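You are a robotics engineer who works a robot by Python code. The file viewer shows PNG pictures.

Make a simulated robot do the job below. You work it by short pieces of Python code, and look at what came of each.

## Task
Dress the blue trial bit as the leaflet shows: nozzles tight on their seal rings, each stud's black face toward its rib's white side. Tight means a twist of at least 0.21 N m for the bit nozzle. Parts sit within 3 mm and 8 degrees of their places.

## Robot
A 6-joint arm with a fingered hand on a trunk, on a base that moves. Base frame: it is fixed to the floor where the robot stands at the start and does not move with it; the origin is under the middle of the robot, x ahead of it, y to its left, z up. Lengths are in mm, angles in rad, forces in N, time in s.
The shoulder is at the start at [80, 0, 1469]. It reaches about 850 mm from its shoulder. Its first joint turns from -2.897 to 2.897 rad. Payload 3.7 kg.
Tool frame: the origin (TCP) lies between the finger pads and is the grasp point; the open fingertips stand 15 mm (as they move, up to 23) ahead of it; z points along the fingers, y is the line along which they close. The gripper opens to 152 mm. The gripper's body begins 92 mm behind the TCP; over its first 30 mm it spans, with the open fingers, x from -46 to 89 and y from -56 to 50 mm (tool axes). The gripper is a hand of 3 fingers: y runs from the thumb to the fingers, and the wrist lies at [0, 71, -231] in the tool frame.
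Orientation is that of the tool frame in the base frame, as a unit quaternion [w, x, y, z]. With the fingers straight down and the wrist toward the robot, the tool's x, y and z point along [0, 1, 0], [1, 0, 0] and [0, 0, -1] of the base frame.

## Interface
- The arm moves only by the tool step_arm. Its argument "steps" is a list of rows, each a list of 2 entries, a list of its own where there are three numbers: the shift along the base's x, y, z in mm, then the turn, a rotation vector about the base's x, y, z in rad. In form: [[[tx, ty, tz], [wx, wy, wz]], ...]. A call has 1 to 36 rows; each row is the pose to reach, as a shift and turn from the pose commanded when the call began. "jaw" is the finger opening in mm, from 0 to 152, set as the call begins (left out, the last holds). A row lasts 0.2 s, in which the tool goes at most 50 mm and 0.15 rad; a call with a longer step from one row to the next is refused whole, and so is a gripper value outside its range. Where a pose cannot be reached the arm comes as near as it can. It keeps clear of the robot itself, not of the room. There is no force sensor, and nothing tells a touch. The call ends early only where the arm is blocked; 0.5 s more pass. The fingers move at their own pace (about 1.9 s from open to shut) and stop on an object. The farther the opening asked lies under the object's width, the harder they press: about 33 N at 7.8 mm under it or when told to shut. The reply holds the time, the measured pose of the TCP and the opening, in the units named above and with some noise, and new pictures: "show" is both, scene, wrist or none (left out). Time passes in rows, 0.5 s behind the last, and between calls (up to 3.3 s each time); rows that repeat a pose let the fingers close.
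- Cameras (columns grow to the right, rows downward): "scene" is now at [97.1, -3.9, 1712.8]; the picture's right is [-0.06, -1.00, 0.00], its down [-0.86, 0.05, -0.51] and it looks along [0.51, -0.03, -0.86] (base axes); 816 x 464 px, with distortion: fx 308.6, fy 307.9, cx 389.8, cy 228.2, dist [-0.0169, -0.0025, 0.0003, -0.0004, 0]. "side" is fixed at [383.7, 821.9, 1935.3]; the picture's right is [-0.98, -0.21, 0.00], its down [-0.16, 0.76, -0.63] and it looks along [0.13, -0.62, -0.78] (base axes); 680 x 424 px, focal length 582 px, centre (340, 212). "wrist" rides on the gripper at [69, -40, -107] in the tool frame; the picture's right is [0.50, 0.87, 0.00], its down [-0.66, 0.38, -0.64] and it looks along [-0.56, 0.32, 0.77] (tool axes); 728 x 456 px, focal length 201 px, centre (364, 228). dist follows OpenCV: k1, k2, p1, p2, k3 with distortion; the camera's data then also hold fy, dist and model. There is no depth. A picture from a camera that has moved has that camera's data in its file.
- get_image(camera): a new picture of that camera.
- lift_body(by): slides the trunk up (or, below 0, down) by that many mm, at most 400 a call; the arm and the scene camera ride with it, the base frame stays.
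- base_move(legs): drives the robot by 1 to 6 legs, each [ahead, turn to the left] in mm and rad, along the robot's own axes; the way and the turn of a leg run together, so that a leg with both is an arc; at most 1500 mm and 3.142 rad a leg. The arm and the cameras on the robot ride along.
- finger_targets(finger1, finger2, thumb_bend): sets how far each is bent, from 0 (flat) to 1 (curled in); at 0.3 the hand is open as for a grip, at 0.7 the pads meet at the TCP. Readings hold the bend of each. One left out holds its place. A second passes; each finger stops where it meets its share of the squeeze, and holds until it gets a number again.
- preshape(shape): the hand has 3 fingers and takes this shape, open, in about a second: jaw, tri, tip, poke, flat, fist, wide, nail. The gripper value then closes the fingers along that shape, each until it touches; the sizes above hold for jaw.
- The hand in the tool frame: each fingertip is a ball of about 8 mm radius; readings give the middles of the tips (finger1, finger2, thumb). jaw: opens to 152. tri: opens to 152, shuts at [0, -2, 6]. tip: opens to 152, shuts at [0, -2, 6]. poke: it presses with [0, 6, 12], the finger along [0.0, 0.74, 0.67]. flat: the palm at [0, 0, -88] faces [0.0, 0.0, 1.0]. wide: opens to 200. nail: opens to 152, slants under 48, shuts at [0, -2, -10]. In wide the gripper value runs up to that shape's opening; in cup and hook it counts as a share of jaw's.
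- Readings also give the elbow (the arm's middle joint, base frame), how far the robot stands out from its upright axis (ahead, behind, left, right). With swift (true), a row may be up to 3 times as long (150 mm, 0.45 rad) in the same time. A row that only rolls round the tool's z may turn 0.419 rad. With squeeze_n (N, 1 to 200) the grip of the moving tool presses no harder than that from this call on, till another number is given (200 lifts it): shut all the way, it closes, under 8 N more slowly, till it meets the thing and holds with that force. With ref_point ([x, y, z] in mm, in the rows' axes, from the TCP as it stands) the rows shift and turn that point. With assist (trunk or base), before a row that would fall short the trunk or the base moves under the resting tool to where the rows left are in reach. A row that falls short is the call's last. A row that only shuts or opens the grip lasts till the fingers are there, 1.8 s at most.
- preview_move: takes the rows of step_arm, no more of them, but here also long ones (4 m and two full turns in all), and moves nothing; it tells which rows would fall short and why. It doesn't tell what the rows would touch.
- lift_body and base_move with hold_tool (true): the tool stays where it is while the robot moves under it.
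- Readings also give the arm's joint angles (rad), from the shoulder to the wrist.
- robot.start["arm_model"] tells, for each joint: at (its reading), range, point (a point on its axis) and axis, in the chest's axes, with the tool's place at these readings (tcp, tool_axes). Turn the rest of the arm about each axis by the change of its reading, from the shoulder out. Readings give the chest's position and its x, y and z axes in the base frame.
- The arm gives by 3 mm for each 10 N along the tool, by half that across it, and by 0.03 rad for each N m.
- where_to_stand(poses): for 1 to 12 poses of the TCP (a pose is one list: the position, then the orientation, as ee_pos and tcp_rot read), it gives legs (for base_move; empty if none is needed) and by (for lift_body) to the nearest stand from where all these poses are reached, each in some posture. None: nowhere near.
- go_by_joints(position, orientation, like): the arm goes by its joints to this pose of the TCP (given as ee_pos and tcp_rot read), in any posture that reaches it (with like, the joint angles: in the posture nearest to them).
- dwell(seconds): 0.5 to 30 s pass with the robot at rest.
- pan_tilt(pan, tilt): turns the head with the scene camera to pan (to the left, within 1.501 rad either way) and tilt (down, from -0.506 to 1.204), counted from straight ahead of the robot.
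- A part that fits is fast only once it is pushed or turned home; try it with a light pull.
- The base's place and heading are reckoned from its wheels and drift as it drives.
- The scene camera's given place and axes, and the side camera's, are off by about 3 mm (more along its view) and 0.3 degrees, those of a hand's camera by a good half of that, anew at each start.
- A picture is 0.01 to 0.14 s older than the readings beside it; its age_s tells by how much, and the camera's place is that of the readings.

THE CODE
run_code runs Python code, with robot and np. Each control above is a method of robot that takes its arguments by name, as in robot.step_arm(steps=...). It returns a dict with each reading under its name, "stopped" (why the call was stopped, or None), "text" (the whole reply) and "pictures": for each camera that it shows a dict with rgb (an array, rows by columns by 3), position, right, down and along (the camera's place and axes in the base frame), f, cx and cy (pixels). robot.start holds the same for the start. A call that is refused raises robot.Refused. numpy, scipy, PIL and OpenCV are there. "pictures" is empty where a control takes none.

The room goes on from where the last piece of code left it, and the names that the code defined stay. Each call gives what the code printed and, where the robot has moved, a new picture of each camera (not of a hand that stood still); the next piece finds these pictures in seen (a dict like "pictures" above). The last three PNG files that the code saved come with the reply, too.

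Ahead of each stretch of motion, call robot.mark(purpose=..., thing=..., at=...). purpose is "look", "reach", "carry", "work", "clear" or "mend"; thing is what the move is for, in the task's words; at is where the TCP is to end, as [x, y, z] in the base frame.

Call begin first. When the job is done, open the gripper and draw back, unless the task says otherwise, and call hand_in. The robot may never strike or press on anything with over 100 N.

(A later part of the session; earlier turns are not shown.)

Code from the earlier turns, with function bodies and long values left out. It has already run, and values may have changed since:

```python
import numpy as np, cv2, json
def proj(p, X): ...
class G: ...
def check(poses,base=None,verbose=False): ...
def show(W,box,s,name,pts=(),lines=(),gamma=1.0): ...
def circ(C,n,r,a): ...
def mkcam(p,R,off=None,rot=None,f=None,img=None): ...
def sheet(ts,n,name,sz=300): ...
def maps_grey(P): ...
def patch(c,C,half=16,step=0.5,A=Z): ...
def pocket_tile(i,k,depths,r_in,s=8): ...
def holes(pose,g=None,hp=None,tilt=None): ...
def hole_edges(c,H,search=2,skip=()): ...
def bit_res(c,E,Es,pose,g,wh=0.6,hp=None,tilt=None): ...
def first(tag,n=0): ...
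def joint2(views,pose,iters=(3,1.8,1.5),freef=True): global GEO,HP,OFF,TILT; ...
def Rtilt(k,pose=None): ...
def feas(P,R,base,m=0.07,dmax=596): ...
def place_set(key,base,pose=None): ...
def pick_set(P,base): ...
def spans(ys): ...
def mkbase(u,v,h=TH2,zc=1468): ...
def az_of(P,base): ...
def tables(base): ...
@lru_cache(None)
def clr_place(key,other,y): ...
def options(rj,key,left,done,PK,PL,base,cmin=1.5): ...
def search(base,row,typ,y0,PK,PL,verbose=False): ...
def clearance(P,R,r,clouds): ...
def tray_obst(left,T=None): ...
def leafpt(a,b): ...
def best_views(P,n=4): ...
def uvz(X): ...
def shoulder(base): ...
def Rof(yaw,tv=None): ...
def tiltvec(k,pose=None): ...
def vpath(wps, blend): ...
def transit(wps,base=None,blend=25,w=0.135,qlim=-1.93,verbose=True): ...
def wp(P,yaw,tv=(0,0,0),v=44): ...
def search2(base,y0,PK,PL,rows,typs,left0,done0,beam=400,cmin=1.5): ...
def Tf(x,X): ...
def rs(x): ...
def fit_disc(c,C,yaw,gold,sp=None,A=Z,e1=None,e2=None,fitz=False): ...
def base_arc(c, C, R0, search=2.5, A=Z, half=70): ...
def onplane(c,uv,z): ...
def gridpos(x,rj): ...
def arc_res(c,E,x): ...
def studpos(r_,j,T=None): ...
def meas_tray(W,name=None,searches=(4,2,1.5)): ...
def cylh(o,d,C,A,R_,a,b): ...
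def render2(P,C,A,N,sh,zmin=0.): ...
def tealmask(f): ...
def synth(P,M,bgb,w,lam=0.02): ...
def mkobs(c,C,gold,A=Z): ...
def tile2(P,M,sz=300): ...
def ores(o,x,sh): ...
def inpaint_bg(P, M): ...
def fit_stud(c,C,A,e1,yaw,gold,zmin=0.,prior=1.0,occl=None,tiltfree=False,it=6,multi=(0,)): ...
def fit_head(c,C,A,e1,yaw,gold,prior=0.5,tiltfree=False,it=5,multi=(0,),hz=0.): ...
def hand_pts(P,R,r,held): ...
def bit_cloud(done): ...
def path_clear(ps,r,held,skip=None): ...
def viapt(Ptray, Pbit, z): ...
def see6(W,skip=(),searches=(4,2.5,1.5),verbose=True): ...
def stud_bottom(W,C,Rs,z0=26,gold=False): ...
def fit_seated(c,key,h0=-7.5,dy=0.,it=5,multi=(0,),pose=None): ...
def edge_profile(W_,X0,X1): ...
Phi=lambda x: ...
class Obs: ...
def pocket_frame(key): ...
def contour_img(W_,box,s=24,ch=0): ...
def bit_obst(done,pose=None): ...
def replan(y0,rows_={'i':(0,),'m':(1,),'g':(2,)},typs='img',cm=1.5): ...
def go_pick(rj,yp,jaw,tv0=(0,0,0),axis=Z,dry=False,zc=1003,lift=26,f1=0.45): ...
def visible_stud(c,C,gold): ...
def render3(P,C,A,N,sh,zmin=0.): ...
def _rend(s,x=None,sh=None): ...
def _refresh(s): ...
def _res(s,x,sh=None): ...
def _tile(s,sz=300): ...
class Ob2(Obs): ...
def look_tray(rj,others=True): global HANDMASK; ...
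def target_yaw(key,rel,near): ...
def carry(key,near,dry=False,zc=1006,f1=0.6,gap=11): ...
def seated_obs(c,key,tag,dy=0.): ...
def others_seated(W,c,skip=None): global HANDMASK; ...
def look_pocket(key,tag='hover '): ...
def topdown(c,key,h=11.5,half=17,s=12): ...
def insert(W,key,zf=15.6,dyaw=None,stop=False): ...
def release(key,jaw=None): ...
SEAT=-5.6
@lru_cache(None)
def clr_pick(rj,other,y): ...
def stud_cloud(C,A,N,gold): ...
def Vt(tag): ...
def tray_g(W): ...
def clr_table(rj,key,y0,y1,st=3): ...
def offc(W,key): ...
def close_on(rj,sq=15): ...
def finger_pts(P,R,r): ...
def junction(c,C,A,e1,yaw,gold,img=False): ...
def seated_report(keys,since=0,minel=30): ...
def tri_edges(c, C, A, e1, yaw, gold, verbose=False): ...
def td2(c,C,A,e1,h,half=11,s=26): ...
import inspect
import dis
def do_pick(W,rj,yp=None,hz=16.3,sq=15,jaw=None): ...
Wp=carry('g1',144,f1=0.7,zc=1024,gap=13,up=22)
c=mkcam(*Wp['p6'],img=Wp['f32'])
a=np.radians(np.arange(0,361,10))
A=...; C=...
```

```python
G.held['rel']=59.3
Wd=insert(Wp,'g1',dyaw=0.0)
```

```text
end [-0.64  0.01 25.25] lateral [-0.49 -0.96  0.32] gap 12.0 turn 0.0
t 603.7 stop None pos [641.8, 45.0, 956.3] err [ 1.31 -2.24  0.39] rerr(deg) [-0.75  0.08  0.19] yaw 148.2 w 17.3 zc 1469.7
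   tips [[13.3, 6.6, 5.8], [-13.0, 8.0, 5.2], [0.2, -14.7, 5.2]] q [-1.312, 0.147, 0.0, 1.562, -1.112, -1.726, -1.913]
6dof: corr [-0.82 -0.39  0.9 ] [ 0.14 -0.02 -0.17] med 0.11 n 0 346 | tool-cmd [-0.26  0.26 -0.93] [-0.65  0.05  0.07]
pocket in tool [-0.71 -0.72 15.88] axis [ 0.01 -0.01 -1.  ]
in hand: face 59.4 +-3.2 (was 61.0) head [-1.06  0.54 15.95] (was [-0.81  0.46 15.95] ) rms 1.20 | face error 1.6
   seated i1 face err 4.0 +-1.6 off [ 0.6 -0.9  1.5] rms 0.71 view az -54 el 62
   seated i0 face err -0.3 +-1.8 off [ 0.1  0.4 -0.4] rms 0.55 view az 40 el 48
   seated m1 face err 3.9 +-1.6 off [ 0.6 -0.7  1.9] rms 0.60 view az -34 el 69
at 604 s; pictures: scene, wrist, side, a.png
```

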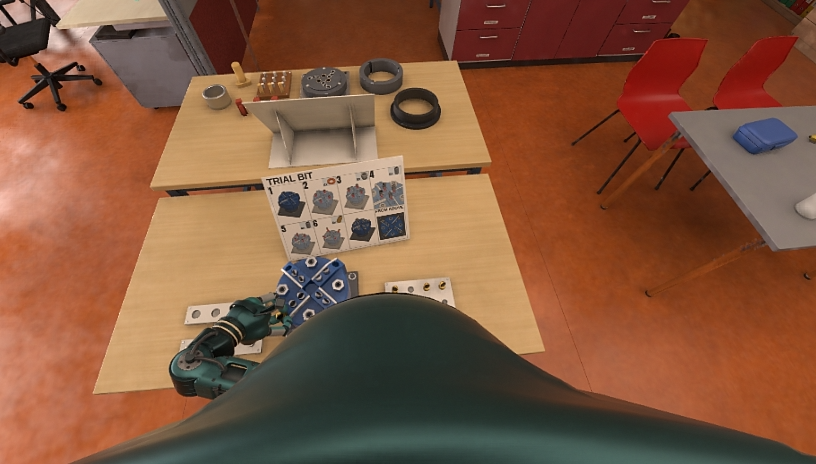

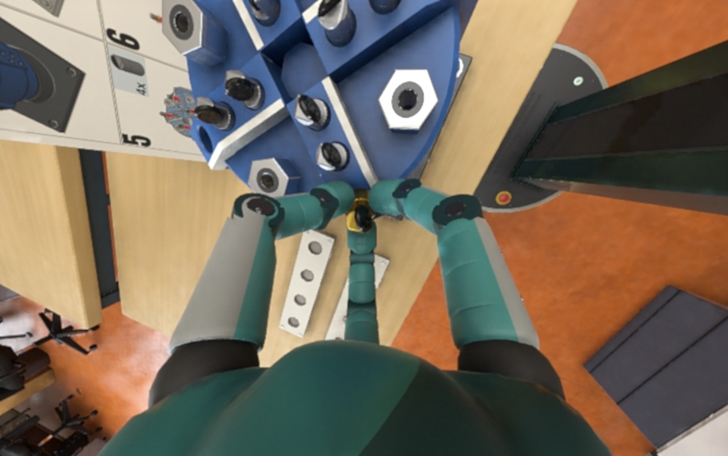

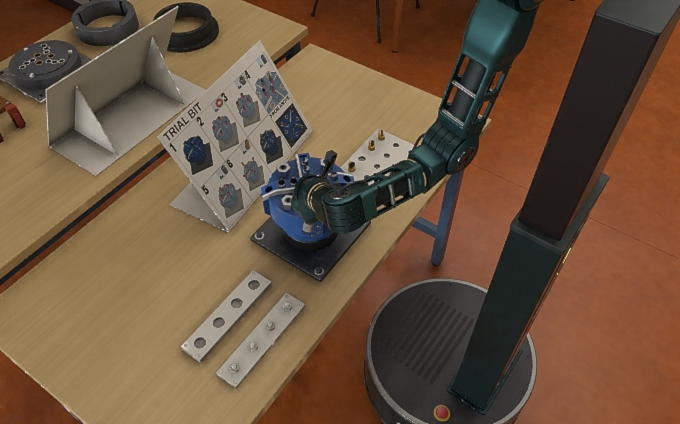

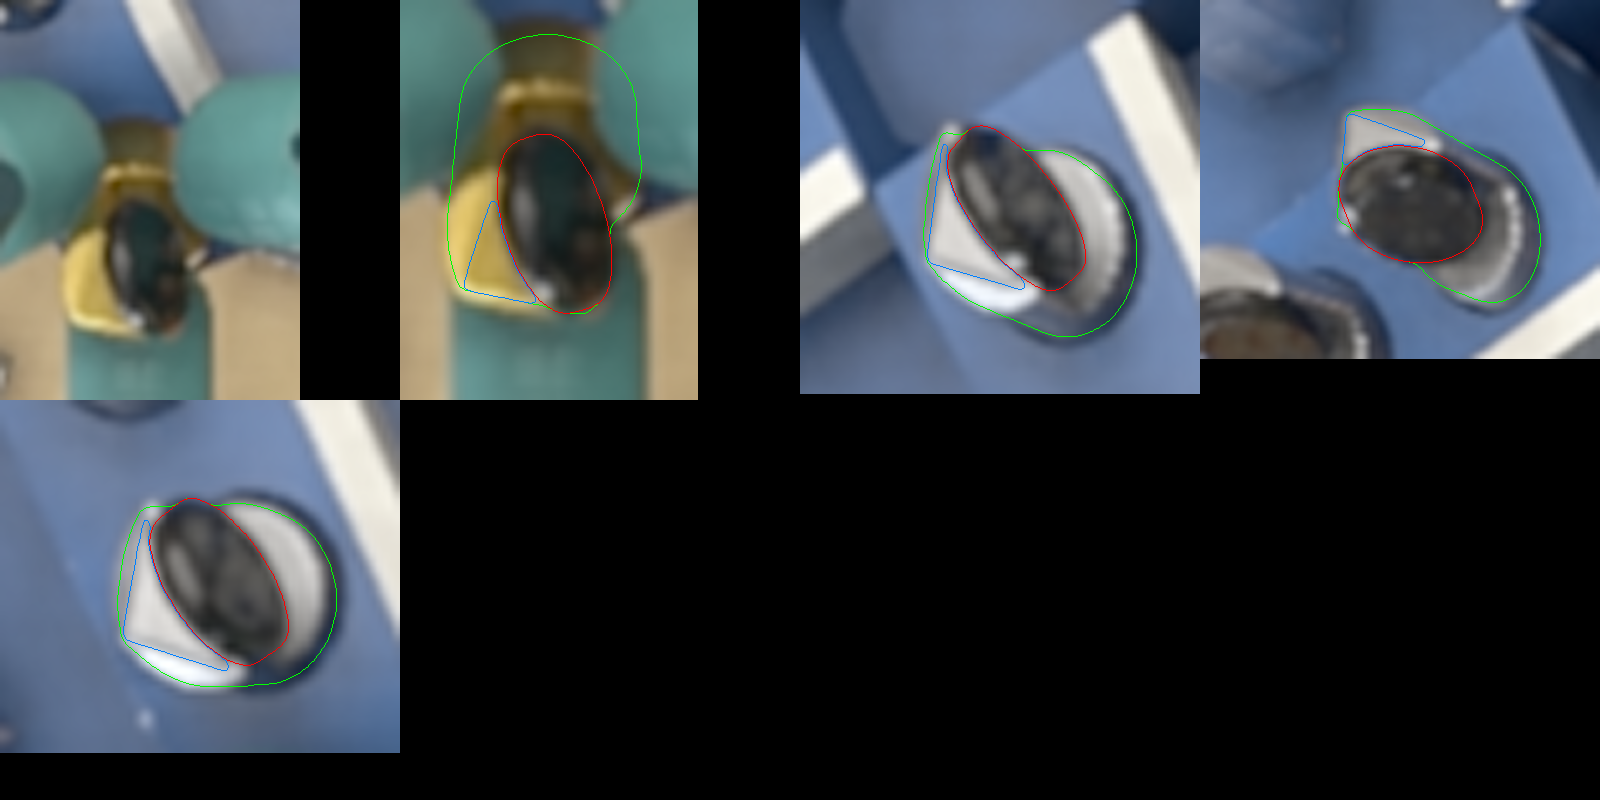

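```python
Wr=release('g1',jaw=25)
```

```text
t 605.0 stop None pos [641.6, 45.3, 956.7] err [ 1.11 -1.94  0.79] rerr(deg) [-0.75  0.08  0.19] yaw 148.2 w 24.3 zc 1469.7
   tips [[16.7, 9.6, 6.4], [-17.0, 10.3, 6.4], [-0.1, -20.6, 6.2]] q [-1.312, 0.147, 0.0, 1.562, -1.112, -1.726, -1.915]
6dof: corr [-0.8  -0.47  0.95] [ 0.25 -0.   -0.14] med 0.11 n 0 354 | tool-cmd [-0.43  0.53 -0.46] [-0.52  0.06  0.1 ]
pocket in tool [-0.68 -0.84 16.44]
SEATED g1 face err -0.5 +-3.0 off [ 0.3 -0.   0.1] rms 1.12 [449. 227.  80.  11.   0.  22. 107. 220. 373.]
at 605 s; pictures: scene, wrist, side, b.png
```

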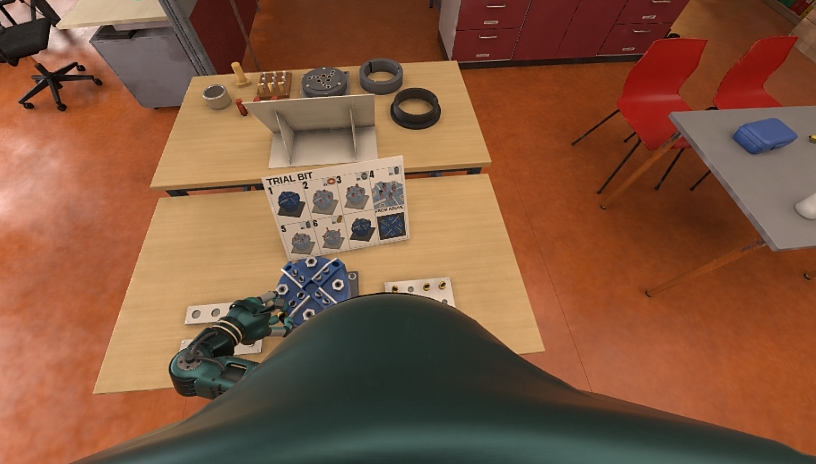

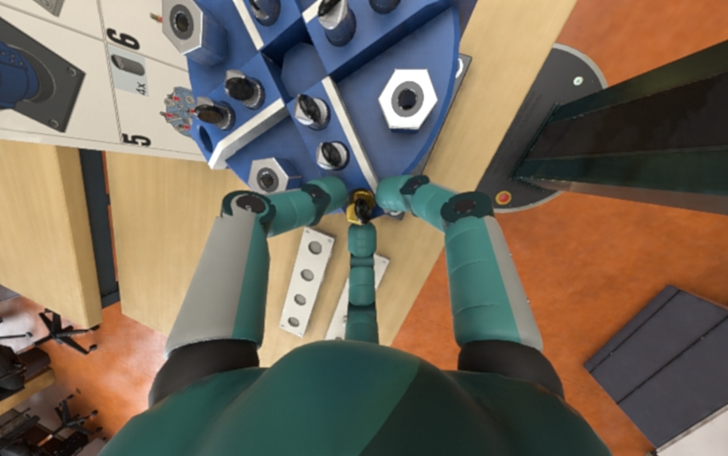

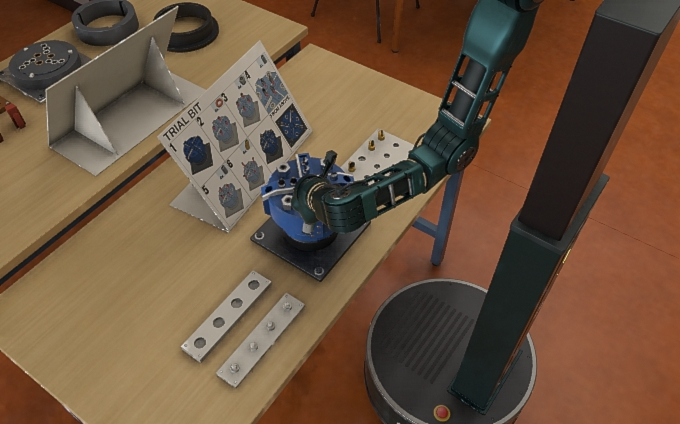

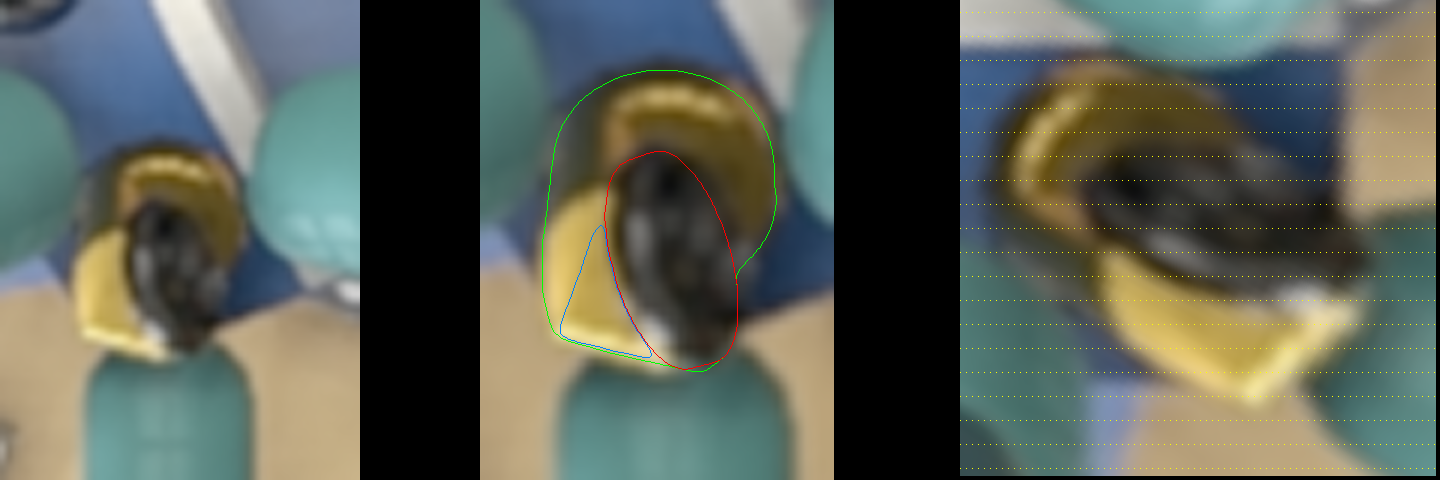

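```python
print(G.yaw,G.tv,tiltvec(1)); replan(round(G.yaw)); clr_table((2,2),'g3',22,54,4)
A=pocket_frame('g1')[1]; print(offc(Wr,'g1'))
for zc,f1 in [(1015,0.45),(1024,0.45),(1024,0.7)]:
    go_pick((2,2),38,None,tv0=G.tv,axis=A,side=offc(Wr,'g1')*0.7,zc=zc,f1=f1,dry=True)
```

```text
145.12277982875486 [-0.4  -0.17  0.  ] [-0.4  -0.17  0.  ]
cost 613
    (2, 2) g3 40 -108 5.0 8.6
    (2, 0) g0 -128 -152 9.0 9.0
    (2, 3) g2 -222 -112 9.0 7.7
pick 22 clr 15.4 m 0.34 | place -125 clr 14.1 m 0.25
pick 26 clr 13.2 m 0.36 | place -121 clr 12.9 m 0.22
pick 30 clr 10.8 m 0.39 | place -117 clr 11.7 m 0.18
pick 34 clr 8.4 m 0.42 | place -113 clr 10.4 m 0.15
pick 38 clr 6.1 m 0.45 | place -109 clr 9.0 m 0.12
pick 42 clr 3.7 m 0.48 | place -105 clr 7.4 m 0.08
pick 46 clr 1.3 m 0.51 | place -101 clr 5.8 m 0.05
pick 50 clr -0.8 m 0.55 | place -97 clr 4.4 m 0.02
pick 54 clr -2.9 m 0.58 | place -93 clr 3.1 m -0.02
[1.36 0.04 0.23]
rows 18 relief 0 margin 0.09 max dq 0.21 reach 562
clear [1, 1, 1, 10, 17, 17, 18, 38, 46, 55, 66, 79, 99, 90, 68, 43, 20, 12]
margin [0.27, 0.22, 0.19, 0.17, 0.15, 0.14, 0.12, 0.1, 0.09, 0.11, 0.14, 0.17, 0.21, 0.24, 0.27, 0.32, 0.4, 0.44]
rows 18 relief 1 margin 0.08 max dq 0.22 reach 562
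clear [1, 1, 1, 12, 19, 22, 23, 43, 53, 62, 71, 82, 99, 93, 70, 44, 20, 12]
margin [0.27, 0.22, 0.19, 0.16, 0.14, 0.13, 0.11, 0.09, 0.08, 0.09, 0.12, 0.16, 0.19, 0.23, 0.27, 0.32, 0.4, 0.44]
rows 20 relief 20 margin 0.08 max dq 0.28 reach 562
clear [1, 1, 2, 4, 12, 16, 22, 22, 22, 29, 43, 57, 64, 73, 82, 98, 78, 46, 20, 12]
margin [0.27, 0.22, 0.17, 0.13, 0.11, 0.1, 0.09, 0.09, 0.08, 0.09, 0.09, 0.08, 0.08, 0.12, 0.17, 0.22, 0.26, 0.3, 0.4, 0.44]
at 605 s; pictures: none, as the robot has not moved
```

```python
Wh=go_pick((2,2),37,None,tv0=G.tv,axis=A,side=offc(Wr,'g1')*0.7,zc=1015,f1=0.45)
```

```text
rows 18 relief 0 margin 0.09 max dq 0.22 reach 562
clear [1, 1, 1, 10, 17, 17, 18, 38, 46, 56, 66, 80, 99, 90, 68, 43, 20, 12]
margin [0.27, 0.22, 0.19, 0.16, 0.15, 0.13, 0.12, 0.1, 0.09, 0.1, 0.13, 0.17, 0.2, 0.23, 0.27, 0.31, 0.39, 0.43]
Traceback (most recent call last):
  File "code187", line 1, in <module>
    Wh=go_pick((2,2),37,None,tv0=G.tv,axis=A,side=offc(Wr,'g1')*0.7,zc=1015,f1=0.45)
AssertionError
at 605 s; pictures: none, as the robot has not moved
```

```python
import io,contextlib
s=io.StringIO()
with contextlib.redirect_stdout(s): dis.dis(go_pick)
L=s.getvalue().splitlines()
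print('\n'.join(' '.join(l.split()[-2:]) for l in L if 'LOAD' in l or 'STORE' in l or 'COMPARE' in l or 'BINARY' in l or 'CALL' in l)[:6000].replace('\n',' | '))
```

```text
+ NULL) | 0 (rj) | CALL_FUNCTION_EX 0 | (C, C) | 1 (0) | 1 (0) | 0 (rj) | 1 (0) | BINARY_SUBSCR | 2 (2) | 88 (bool(==)) | 3 (47) | 4 (43) | 0 (+) | 11 (Ph) | 2 (G) | 4 (P) | 9 (side) | 1 (0) | 9 (side) | 0 (+) | (P0, P0) | (axis, lift) | 5 (*) | 0 (+) | 13 (P1) | + NULL) | (Ph, P1) | + NULL) | (zc, P1) | 2 (2) | BINARY_SUBSCR | 5 (4) | 0 (+) | CALL 2 | CALL 3 | 14 (via) | + NULL) | + NULL) | 2 (G) | 4 (P) | 2 (G) | 14 (yaw) | 3 (tv0) | CALL 3 | + NULL) | (P0, axis) | 5 (4) | 5 (*) | 0 (+) | 2 (G) | 14 (yaw) | 3 (tv0) | 6 (8) | 7 (('v',)) | CALL_KW 4 | + NULL) | 13 (P1) | 2 (G) | 14 (yaw) | 3 (tv0) | 8 (18) | 7 (('v',)) | CALL_KW 4 | + NULL) | 14 (via) | 2 (G) | 14 (yaw) | 1 (yp) | 2 (G) | 14 (yaw) | 10 (-) | 8 (f1) | 5 (*) | 0 (+) | CALL 2 | + NULL) | 11 (Ph) | 0, 22)) | 0 (+) | 1 (yp) | CALL 2 | + NULL) | (Ph, yp) | 10 (20) | 7 (('v',)) | CALL_KW 3 | 45, 18)) | 12 (('blend',)) | CALL_KW 2 | 15 (ps) | + NULL) | 15 (ps) | 13 (19) | 14 (False) | CALL 3 | 16 (cl_) | + NULL) | 15 ('clear') | 16 (cl_) | CALL 2 | + NULL) | 16 ('margin') | 15 (ps) | 17 (p) | 18 (R) | 17 (p) | 18 (R) | + NULL) | + NULL) | + NULL) | + NULL) | 17 (p) | 18 (R) | + NULL) | CALL 0 | CALL 3 | CALL 1 | CALL 1 | 2 (2) | CALL 2 | 18 (R) | 17 (p) | CALL 2 | 5 (dry) | 15 (ps) | + NULL) | 16 (cl_) | 2 (2) | 0 (None) | BINARY_SLICE | CALL 1 | 17 (3) | 188 (bool(>=)) | + NULL) | 15 (ps) | CALL 1 | 18 (0.025) | 148 (bool(>)) | L10: LOAD_ASSERTION_ERROR | 34 (robot) | + NULL|self) | 19 ('reach') | 0 (rj) | 1 (0) | BINARY_SUBSCR | 2 (2) | 88 (bool(==)) | ('gold stud') | ('grey stud') | 10 (C) | 0, 17)) | 0 (+) | 19 (x) | 19 (x) | + NULL) |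 + NULL) | 19 (x) | CALL 1 | CALL 1 | 19 (x) | 'thing', 'at')) | CALL_KW 3 | + NULL) | 15 (ps) | 2 (jaw) | 24 ('jaw') | 2 (jaw) | CALL_FUNCTION_EX 1 | 20 (r) | 1 (yp) | 2 (G) | 7 (yaw) | + NULL) | 0 (rj) | CALL 1 | 18 (R) | 17 (p) | 19 (x)
at 605 s; pictures: none, as the robot has not moved
```

```python
import contextlib,io
ps=go_pick((2,2),37,None,tv0=G.tv,axis=A,side=offc(Wr,'g1')*0.7,zc=1015,f1=0.45,dry=True)
print([np.round(R.T@(p-G.P),1).tolist() for p,R in ps[:5]])
for r_ in (19,20.3):
    print(r_,path_clear(ps[:6],r_,False),path_clear(ps[:6],r_,False,skip='g1'))
```

```text
rows 18 relief 0 margin 0.09 max dq 0.22 reach 562
clear [1, 1, 1, 10, 17, 17, 18, 38, 46, 56, 66, 80, 99, 90, 68, 43, 20, 12]
margin [0.27, 0.22, 0.19, 0.16, 0.15, 0.13, 0.12, 0.1, 0.09, 0.1, 0.13, 0.17, 0.2, 0.23, 0.27, 0.31, 0.39, 0.43]
[[-0.5, -0.7, -4.8], [1.4, -1.8, -23.4], [26.8, -19.0, -20.0], [48.3, -42.9, -17.7], [64.2, -72.2, -18.9]]
19 [1, 1, 1, 10, 17, 17] [4, 11, 10, 11, 17, 17]
20.3 [2, 3, 0, 9, 16, 17] [4, 11, 10, 11, 16, 17]
at 605 s; pictures: none, as the robot has not moved
```

```python
ps=go_pick((2,2),37,None,tv0=G.tv,axis=A,side=offc(Wr,'g1')*0.7,zc=1015,f1=0.45,lift=36,dry=True)
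print([np.round(G.R.T@(p-G.P),1).tolist() for p,R in ps[:5]])
```

```text
rows 19 relief 0 margin 0.09 max dq 0.21 reach 562
clear [1, 2, 9, 10, 17, 24, 21, 24, 43, 49, 57, 68, 81, 99, 89, 67, 43, 20, 12]
margin [0.27, 0.23, 0.18, 0.16, 0.14, 0.12, 0.11, 0.1, 0.09, 0.09, 0.11, 0.14, 0.17, 0.2, 0.23, 0.27, 0.31, 0.39, 0.43]
[[-0.5, -0.7, -4.6], [-0.5, -0.8, -22.0], [12.4, -7.4, -32.0], [40.1, -21.7, -23.4], [67.9, -36.1, -14.8]]
at 605 s; pictures: none, as the robot has not moved
```

```python
Wh=go_pick((2,2),37,None,tv0=G.tv,axis=A,side=offc(Wr,'g1')*0.7,zc=1015,f1=0.45,lift=36)
```

```text
rows 19 relief 0 margin 0.09 max dq 0.21 reach 562
clear [1, 2, 9, 10, 17, 24, 21, 24, 43, 49, 57, 68, 81, 99, 89, 67, 43, 20, 12]
margin [0.27, 0.23, 0.18, 0.16, 0.14, 0.12, 0.11, 0.1, 0.09, 0.09, 0.11, 0.14, 0.17, 0.2, 0.23, 0.27, 0.31, 0.39, 0.43]
t 609.2 stop None pos [588.6, -356.7, 821.0] err [ 1.35 -1.37 -1.7 ] rerr(deg) [0.26 0.26 0.13] yaw 37.1 w 24.2 zc 1469.7
   tips [[17.9, 10.4, 6.4], [-18.1, 10.6, 5.8], [-0.1, -20.6, 6.2]] q [0.187, 0.307, 0.0, 1.0, -0.654, -1.574, -1.159]
tray shift [-0.1  -1.72 -0.29] rot 0.11 rms 0.24 [(1, 0), (1, 1), (1, 2), (1, 3), (2, 0), (2, 1), (2, 2), (2, 3)] | pose err [ 0.76 -1.4  -1.25] | ee err [ 1.35 -1.37 -1.7 ]
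   (2, 2) yaw 169.2 +-2.5 (was 170) off [0.1 0. ] rms 0.91
stud in tool [-0.03 -0.5  46.05]
at 609 s; pictures: scene, wrist, side, a.png
```

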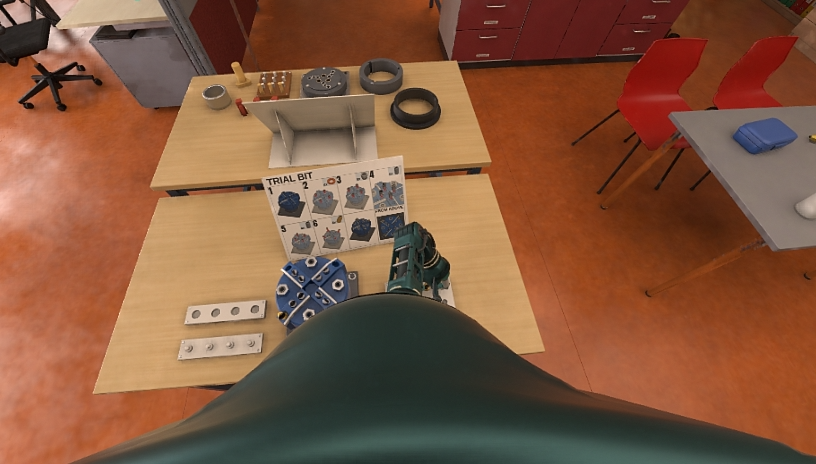

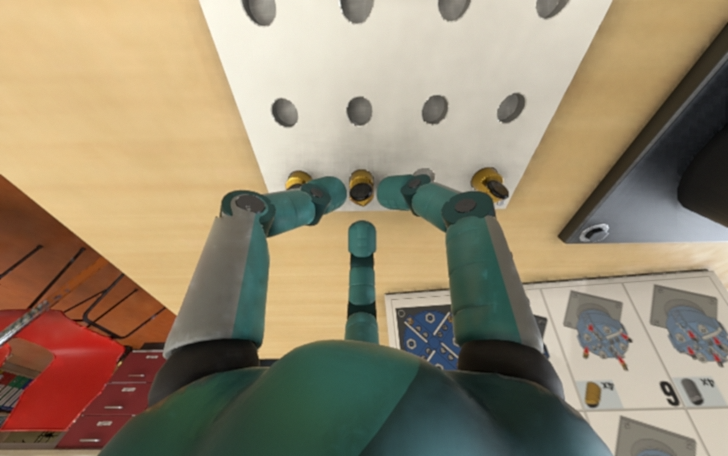

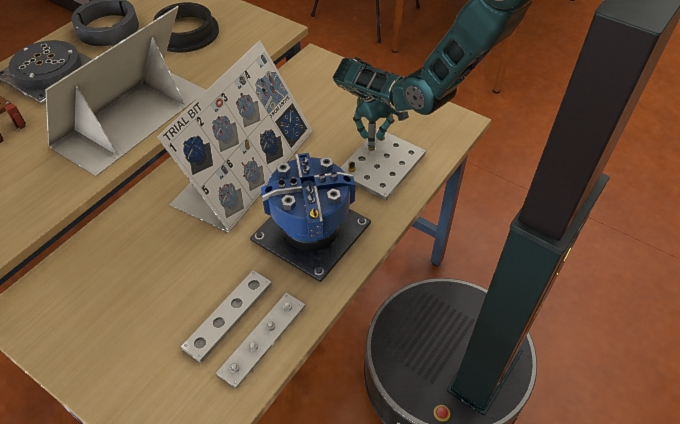

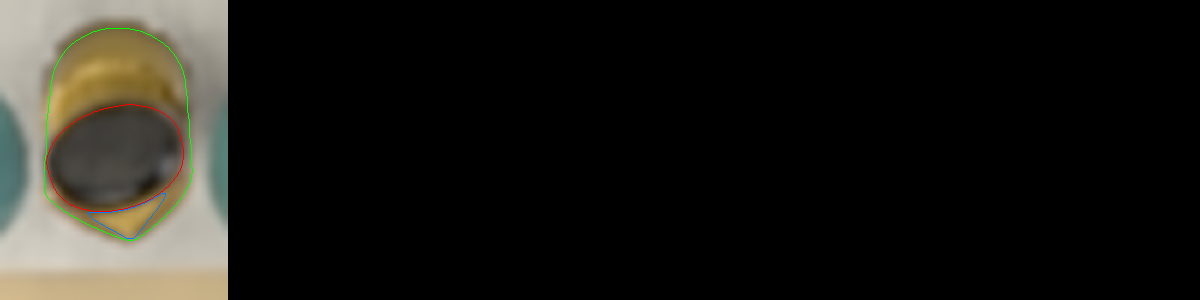

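```python
Wg=do_pick(Wh,(2,2),hz=16.0,sq=15)
```

```text
arm offset [ 0.62  0.21 -0.96] shift [ -0.59  -0.01 -30.12]
tray shift [-0.13 -0.45 -0.9 ] rot 0.12 rms 0.26 [(1, 0), (1, 1), (1, 2), (1, 3), (2, 0), (2, 2)] | pose err [ 1.87  0.46 -1.63] | ee err [ 2.65 -0.46 -1.68]
stud in tool [-0.01 -1.31 16.15]
t 611.1 stop None pos [586.9, -355.0, 791.5] err [ 0.25  0.34 -1.08] rerr(deg) [0.1  0.21 0.28] yaw 37.3 w 14.7 zc 1469.7
   tips [[12.8, 7.1, 6.7], [-14.2, 7.8, 6.3], [-0.2, -15.3, 5.7]] q [0.183, 0.37, 0.0, 0.771, -0.663, -1.442, -1.056]
tray shift [-1.22 -0.64 -0.17] rot 0.07 rms 0.26 [(1, 0), (1, 1), (1, 2), (1, 3), (2, 0), (2, 3)] | pose err [ 0.19  0.74 -0.68] | ee err [ 0.25  0.34 -1.08]
stud in tool [-0.69 -1.26 16.37]
in hand: face 131.8 +-2.4 (expected 133.2) head [-0.36 -0.93 16.37] rms 0.96
at 611 s; pictures: scene, wrist, side, b.png
```

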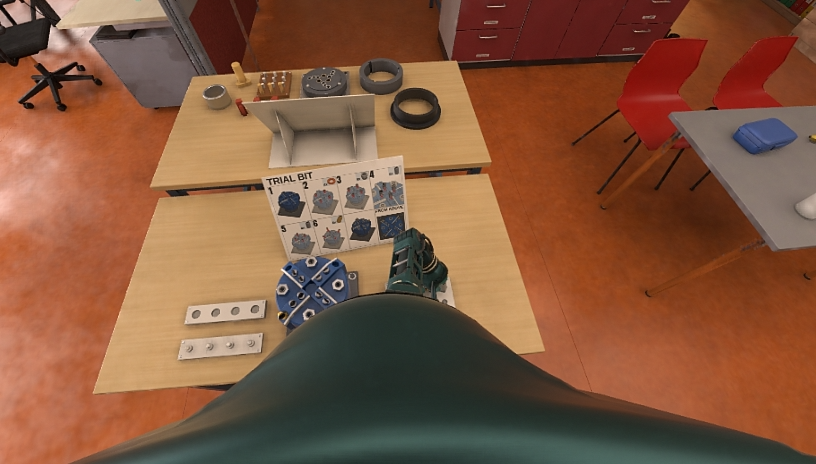

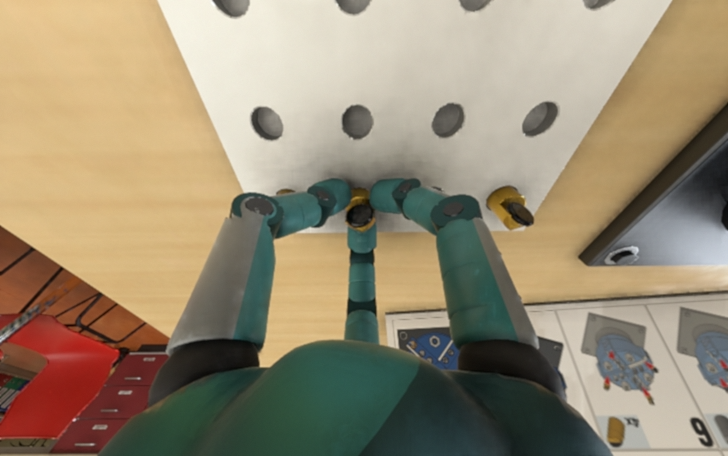

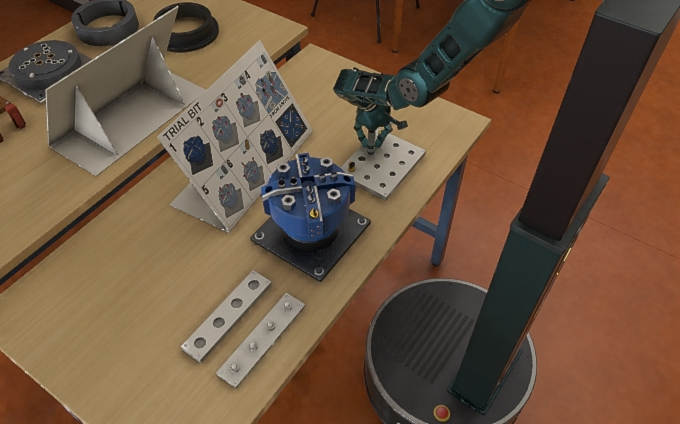

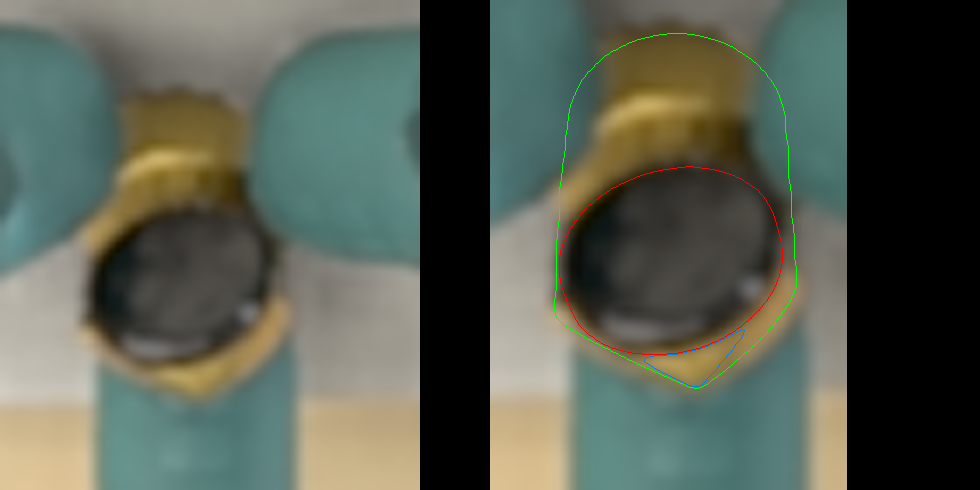

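```python
G.held['rel']=132.0
for zc,f1 in [(1005,0.6),(1005,0.8),(1015,0.8)]:
    print(zc,f1); ps=carry('g3',-108,f1=f1,zc=zc,gap=13,up=22,dry=True)
```

```text
1005 0.6
rows 30 relief 49 margin 0.06 max dq 0.23 reach 581
yaw 37.0 -> -108.9 clear [9, 11, 16, 25, 39, 59, 62, 65, 72, 66, 57, 51, 51, 57, 50, 47, 46, 47, 47, 44, 43, 40, 38, 35, 33, 31, 28, 25, 14, 7]
margin [0.54, 0.52, 0.54, 0.58, 0.5, 0.41, 0.33, 0.26, 0.2, 0.15, 0.12, 0.1, 0.09, 0.08, 0.06, 0.06, 0.07, 0.08, 0.09, 0.09, 0.11, 0.13, 0.15, 0.12, 0.09, 0.08, 0.08, 0.08, 0.1, 0.12]
1005 0.8
rows 29 relief 44 margin 0.07 max dq 0.26 reach 581
yaw 37.0 -> -108.9 clear [9, 11, 19, 33, 50, 60, 63, 64, 67, 67, 57, 50, 47, 48, 57, 52, 49, 49, 51, 51, 47, 42, 38, 36, 33, 30, 25, 14, 7]
margin [0.54, 0.51, 0.5, 0.45, 0.37, 0.29, 0.23, 0.18, 0.14, 0.11, 0.1, 0.09, 0.09, 0.09, 0.08, 0.08, 0.08, 0.09, 0.09, 0.09, 0.11, 0.13, 0.11, 0.08, 0.08, 0.07, 0.08, 0.1, 0.12]
1015 0.8
rows 30 relief 46 margin 0.08 max dq 0.26 reach 581
yaw 37.0 -> -108.9 clear [9, 11, 18, 31, 47, 60, 63, 66, 69, 73, 62, 55, 50, 50, 57, 59, 54, 53, 56, 59, 55, 50, 44, 41, 38, 34, 30, 25, 14, 7]
margin [0.54, 0.51, 0.51, 0.47, 0.39, 0.32, 0.25, 0.2, 0.15, 0.12, 0.1, 0.09, 0.09, 0.09, 0.08, 0.09, 0.08, 0.08, 0.09, 0.09, 0.1, 0.12, 0.14, 0.11, 0.08, 0.08, 0.08, 0.08, 0.1, 0.12]
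at 611 s; pictures: none, as the robot has not moved
```

```python
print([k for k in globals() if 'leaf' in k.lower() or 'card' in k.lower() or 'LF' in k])
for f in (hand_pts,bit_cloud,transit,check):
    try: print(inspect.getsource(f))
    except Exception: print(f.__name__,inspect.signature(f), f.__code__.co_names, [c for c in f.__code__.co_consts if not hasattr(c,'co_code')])
sc=robot.get_image(camera='scene')['pictures']['scene']; sd=robot.get_image(camera='side')['pictures']['side']
print({k:v for k,v in sc.items() if k!='rgb'}); print({k:v for k,v in sd.items() if k!='rgb'})
```

```text
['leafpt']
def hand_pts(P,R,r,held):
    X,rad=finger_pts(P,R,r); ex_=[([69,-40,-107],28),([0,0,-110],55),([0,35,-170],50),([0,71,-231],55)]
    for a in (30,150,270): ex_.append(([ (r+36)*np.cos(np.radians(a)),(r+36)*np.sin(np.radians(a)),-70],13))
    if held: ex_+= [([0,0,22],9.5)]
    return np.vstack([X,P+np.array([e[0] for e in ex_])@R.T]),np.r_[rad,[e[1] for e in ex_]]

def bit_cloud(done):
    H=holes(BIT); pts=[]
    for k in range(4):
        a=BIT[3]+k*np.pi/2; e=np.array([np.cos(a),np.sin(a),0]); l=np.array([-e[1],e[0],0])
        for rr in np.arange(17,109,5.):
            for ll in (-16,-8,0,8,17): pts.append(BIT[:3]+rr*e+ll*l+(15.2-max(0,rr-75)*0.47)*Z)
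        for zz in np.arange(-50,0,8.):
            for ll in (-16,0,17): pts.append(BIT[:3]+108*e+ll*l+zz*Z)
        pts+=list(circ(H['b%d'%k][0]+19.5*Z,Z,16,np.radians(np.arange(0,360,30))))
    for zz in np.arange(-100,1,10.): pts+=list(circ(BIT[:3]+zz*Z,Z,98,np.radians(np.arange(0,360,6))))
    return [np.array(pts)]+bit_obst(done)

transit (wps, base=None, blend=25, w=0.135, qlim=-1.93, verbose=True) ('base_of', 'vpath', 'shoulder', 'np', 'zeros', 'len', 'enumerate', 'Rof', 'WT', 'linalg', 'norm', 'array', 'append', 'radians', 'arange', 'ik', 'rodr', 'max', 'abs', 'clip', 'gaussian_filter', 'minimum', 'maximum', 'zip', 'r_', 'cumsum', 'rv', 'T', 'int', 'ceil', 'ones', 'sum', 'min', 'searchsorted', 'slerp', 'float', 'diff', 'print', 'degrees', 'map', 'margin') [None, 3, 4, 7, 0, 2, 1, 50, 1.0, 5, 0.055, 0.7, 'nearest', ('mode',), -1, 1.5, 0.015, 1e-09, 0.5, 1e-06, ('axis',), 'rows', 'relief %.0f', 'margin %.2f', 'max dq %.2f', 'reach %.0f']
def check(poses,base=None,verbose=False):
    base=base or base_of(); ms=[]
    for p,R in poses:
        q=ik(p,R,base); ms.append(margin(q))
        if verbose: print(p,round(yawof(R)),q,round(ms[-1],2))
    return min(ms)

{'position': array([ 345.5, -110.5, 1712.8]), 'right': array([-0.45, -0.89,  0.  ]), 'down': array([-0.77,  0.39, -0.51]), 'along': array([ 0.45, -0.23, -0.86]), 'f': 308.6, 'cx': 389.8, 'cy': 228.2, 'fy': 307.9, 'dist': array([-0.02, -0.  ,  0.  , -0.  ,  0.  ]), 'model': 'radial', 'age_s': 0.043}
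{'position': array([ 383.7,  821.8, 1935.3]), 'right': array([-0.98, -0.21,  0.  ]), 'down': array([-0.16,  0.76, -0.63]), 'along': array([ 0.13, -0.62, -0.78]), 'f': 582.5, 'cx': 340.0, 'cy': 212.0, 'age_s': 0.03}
at 611 s; pictures: none, as the robot has not moved
```

```python
def ray(c,u,v):
    x=(u-c['cx'])/c['f']; y=(v-c['cy'])/c.get('fy',c['f'])
    if 'dist' in c:
        import cv2
        x,y=cv2.undistortPoints(np.array([[[u,v]]],float),np.array([[c['f'],0,c['cx']],[0,c['fy'],c['cy']],[0,0,1]]),np.array(c['dist'],float))[0,0]
    d=x*np.array(c['right'])+y*np.array(c['down'])+np.array(c['along']); return np.array(c['position']),d/np.linalg.norm(d)
def tri2(r1,r2):
    A_=sum(np.eye(3)-np.outer(d,d) for o,d in (r1,r2)); b=sum((np.eye(3)-np.outer(d,d))@o for o,d in (r1,r2)); X=np.linalg.solve(A_,b)
    return X,np.linalg.norm(np.cross(X-r1[0],r1[1]))
cor=[tri2(ray(sc,*a),ray(sd,*b)) for a,b in [((262,177),(157,138)),((402,156),(261,41)),((410,238),(311,133)),((283,260),(226,233))]]
for x in cor: print(x)
LC=np.array([x[0] for x in cor]); LEAF=np.array([(1-s)*((1-t)*LC[0]+t*LC[1])+s*((1-t)*LC[3]+t*LC[2]) for s in np.linspace(0,1,20) for t in np.linspace(0,1,30)])
def leaf_clear(ps):
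    out=[]
    for p,R in ps:
        X,rad=hand_pts(p,R,19,True); out.append(int((np.linalg.norm(X[:,None]-LEAF[None],axis=2)-rad[:,None]).min()))
    return out
ps=carry('g3',-108,f1=0.8,zc=1005,gap=13,up=22,dry=True); print(leaf_clear(ps))
C,A0,e1=pocket_frame('g0'); Rg=Rof(-152,tiltvec(0)); print('g0',leaf_clear([(C+16*A0,Rg)]))
```

```text
(array([1004.53,  -40.42, 1024.98]), np.float64(15.31589072996787))
(array([ 872.47, -418.39, 1049.64]), np.float64(17.714256796098486))
(array([ 752.15, -400.62,  763.11]), np.float64(22.65370967637731))
(array([865.17,  15.  , 777.97]), np.float64(19.149633184239562))
rows 29 relief 44 margin 0.07 max dq 0.26 reach 581
yaw 37.0 -> -108.9 clear [9, 11, 19, 33, 50, 60, 63, 64, 67, 67, 57, 50, 47, 48, 57, 52, 49, 49, 51, 51, 47, 42, 38, 36, 33, 30, 25, 14, 7]
margin [0.54, 0.51, 0.5, 0.45, 0.37, 0.29, 0.23, 0.18, 0.14, 0.11, 0.1, 0.09, 0.09, 0.09, 0.08, 0.08, 0.08, 0.09, 0.09, 0.09, 0.11, 0.13, 0.11, 0.08, 0.08, 0.07, 0.08, 0.1, 0.12]
[130, 136, 148, 153, 156, 159, 161, 161, 161, 161, 161, 162, 162, 163, 164, 166, 167, 168, 168, 167, 166, 161, 156, 152, 147, 134, 115, 106, 105]
g0 [83]
at 611 s; pictures: none, as the robot has not moved
```

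```python
Wp=carry('g3',-108,f1=0.8,zc=1005,gap=13,up=22)
```

```text
rows 29 relief 44 margin 0.07 max dq 0.26 reach 581
yaw 37.0 -> -108.9 clear [9, 11, 19, 33, 50, 60, 63, 64, 67, 67, 57, 50, 47, 48, 57, 52, 49, 49, 51, 51, 47, 42, 38, 36, 33, 30, 25, 14, 7]
margin [0.54, 0.51, 0.5, 0.45, 0.37, 0.29, 0.23, 0.18, 0.14, 0.11, 0.1, 0.09, 0.09, 0.09, 0.08, 0.08, 0.08, 0.09, 0.09, 0.09, 0.11, 0.13, 0.11, 0.08, 0.08, 0.07, 0.08, 0.1, 0.12]
t 617.4 stop None pos [724.4, -143.8, 975.0] err [ 2.27 -0.99 -0.19] rerr(deg) [ 0.27 -0.53  0.11] yaw -111.5 w 14.8 zc 1469.7
   tips [[12.3, 7.0, 4.7], [-11.4, 6.9, 6.2], [0.6, -14.7, 6.3]] q [0.042, 0.475, 0.0, 1.155, 1.054, -1.892, 1.775]
6dof: corr [ 0.59  0.52 -0.24] [-0.01  0.16  0.02] med 0.11 n 0 200 | tool-cmd [ 1.19 -0.94 -0.27] [ 0.19 -0.44  0.05]
pocket in tool [-2.31 -1.57 38.99] axis [ 0.01 -0.01 -1.  ]
in hand: face 136.1 +-2.0 (was 132.0) head [-0.45 -0.66 16.37] (was [-0.36 -0.93 16.37] ) rms 0.95 | face error 4.4
end of stud [24.  24.4 24.7 24.9 25.2 25.7 26.1] expected 24.6
   seated i0 face err 11.6 +-4.7 off [-0.1  0.1 -0.8] rms 0.48 view az -166 el 31
   seated m0 face err 0.8 +-3.1 off [-0.  -0.2 -0.7] rms 0.47 view az -175 el 31
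   seated m1 face err 0.8 +-5.4 off [-0.1  0.1 -0.6] rms 1.17 view az 108 el 23
   seated g1 face err -5.3 +-7.1 off [ 0.4 -0.  -0.7] rms 2.03 view az 105 el -2
at 617 s; pictures: scene, wrist, side, a.png
```

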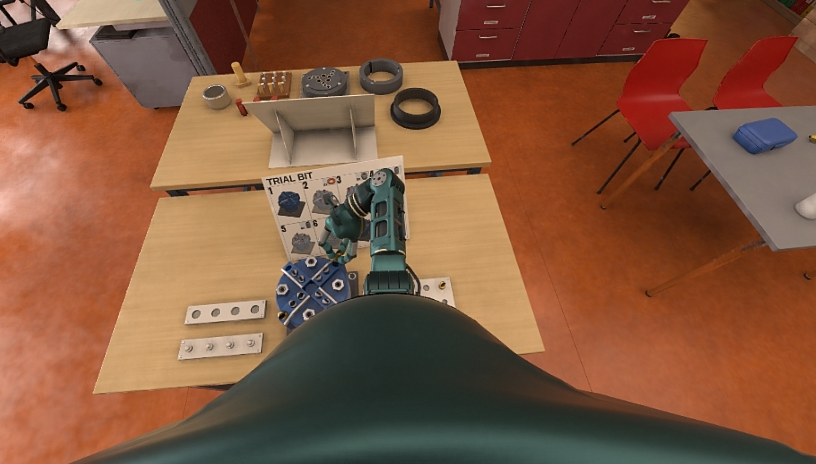

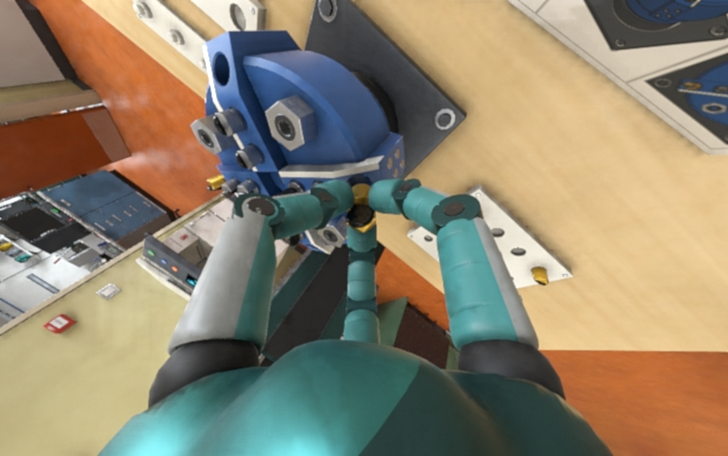

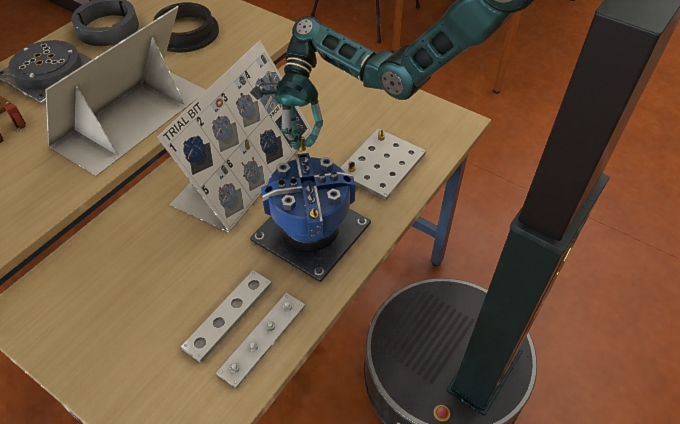

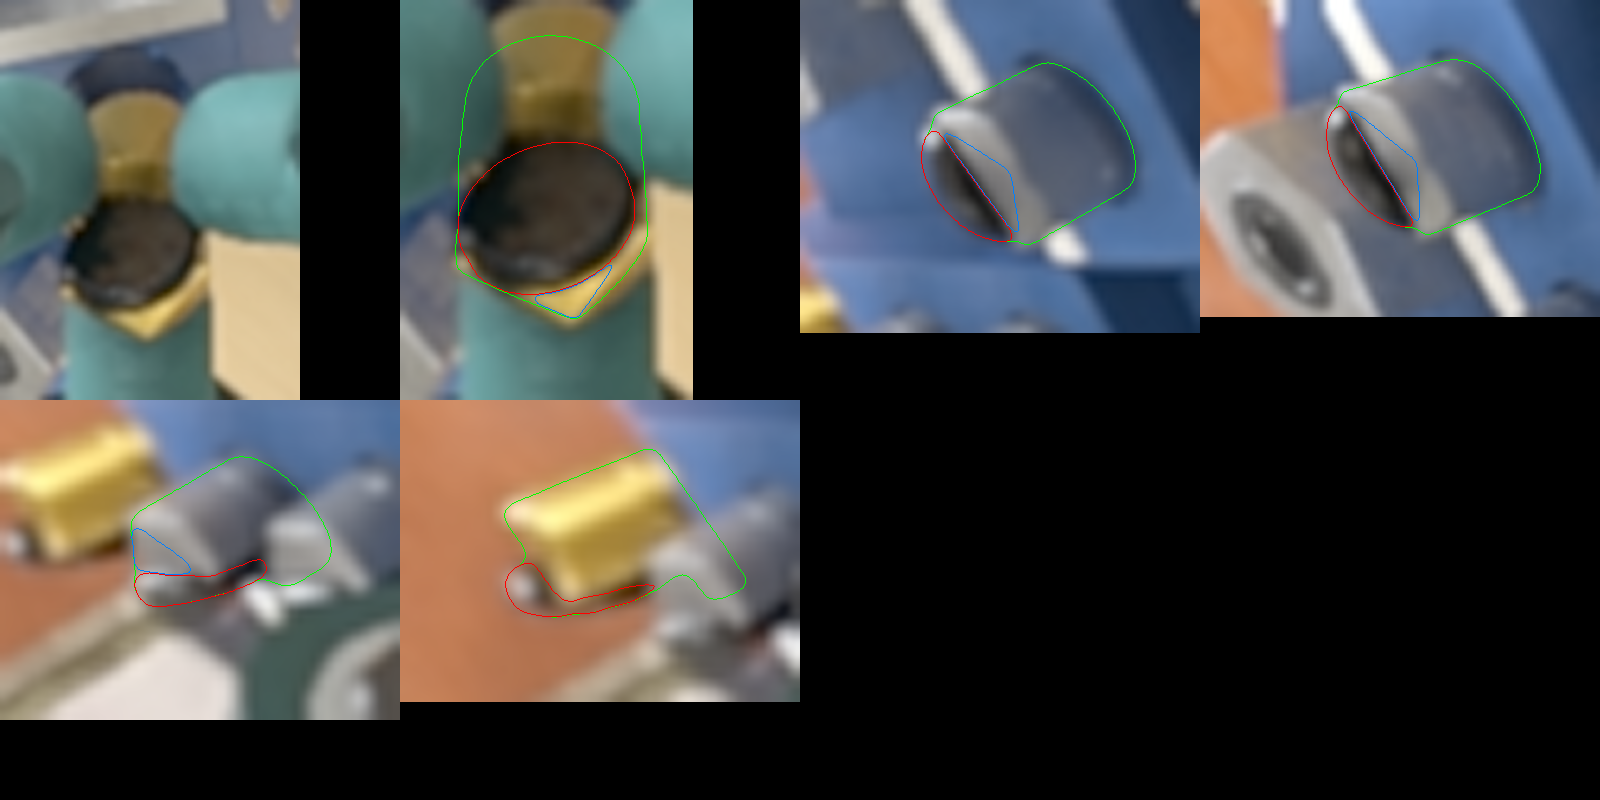

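```python
c=mkcam(*Wp['p6'],img=Wp['f32']); C,A,e1=pocket_frame('g3'); a=np.radians(np.arange(0,361,10))
sheet([show(Wg,(336,170,388,240),11,None,gamma=0.7),show(Wp,(336,170,388,240),11,None,gamma=0.7,lines=[proj(c,circ(C,A,9.9,a))])],2,'c.png',770)
```

```text
at 617 s; pictures: c.png
```

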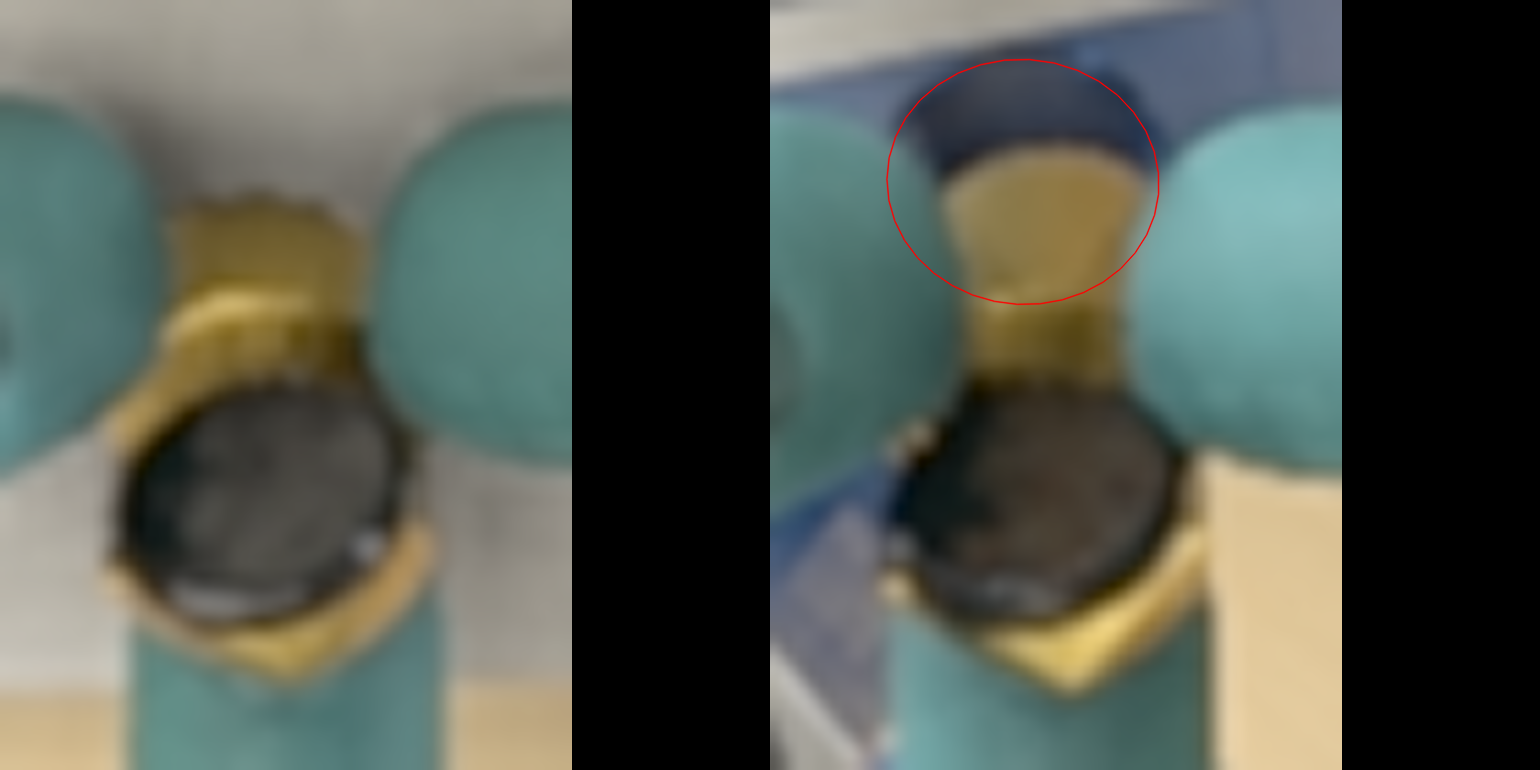

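```python
G.held['rel']=135.5
Wd=insert(Wp,'g3',dyaw=-2.5)
```

```text
end [-0.4  -0.51 25.67] lateral [-0.81  1.39  0.75] gap 13.3 turn -2.5
t 619.3 stop None pos [720.1, -134.9, 955.7] err [ 2.68 -2.61  0.95] rerr(deg) [ 0.21 -0.69  0.33] yaw -113.7 w 14.8 zc 1469.8
   tips [[12.3, 7.0, 4.7], [-11.4, 6.9, 6.2], [0.6, -14.7, 6.3]] q [0.026, 0.438, 0.0, 1.14, 1.038, -1.829, 1.77]
6dof: corr [-0.07 -0.47 -0.24] [-0.02  0.22  0.03] med 0.10 n 0 196 | tool-cmd [ 0.73 -1.15 -0.08] [ 0.31 -0.41  0.21]
pocket in tool [-0.43 -0.76 15.78] axis [ 0.   -0.01 -1.  ]
in hand: face 135.3 +-2.0 (was 136.1) head [-0.29 -0.64 16.37] (was [-0.45 -0.66 16.37] ) rms 1.01 | face error 1.2
   seated i0 face err 7.5 +-4.4 off [-0.1  0.3 -0.7] rms 0.55 view az -166 el 26
   seated m0 face err 0.3 +-3.3 off [-0.2 -0.2 -0.5] rms 0.69 view az -175 el 27
   seated m1 face err 2.7 +-3.1 off [-0.2 -0.  -0.3] rms 1.00 view az 108 el 19
   seated m2 face err -12.9 +-5.7 off [ 0.2 -0.6 -0.9] rms 0.38 view az 40 el 21
   seated g1 face err -5.2 +-10.9 off [ 0.4 -0.  -0.6] rms 2.70 view az 105 el -6
at 619 s; pictures: scene, wrist, side, a.png
```

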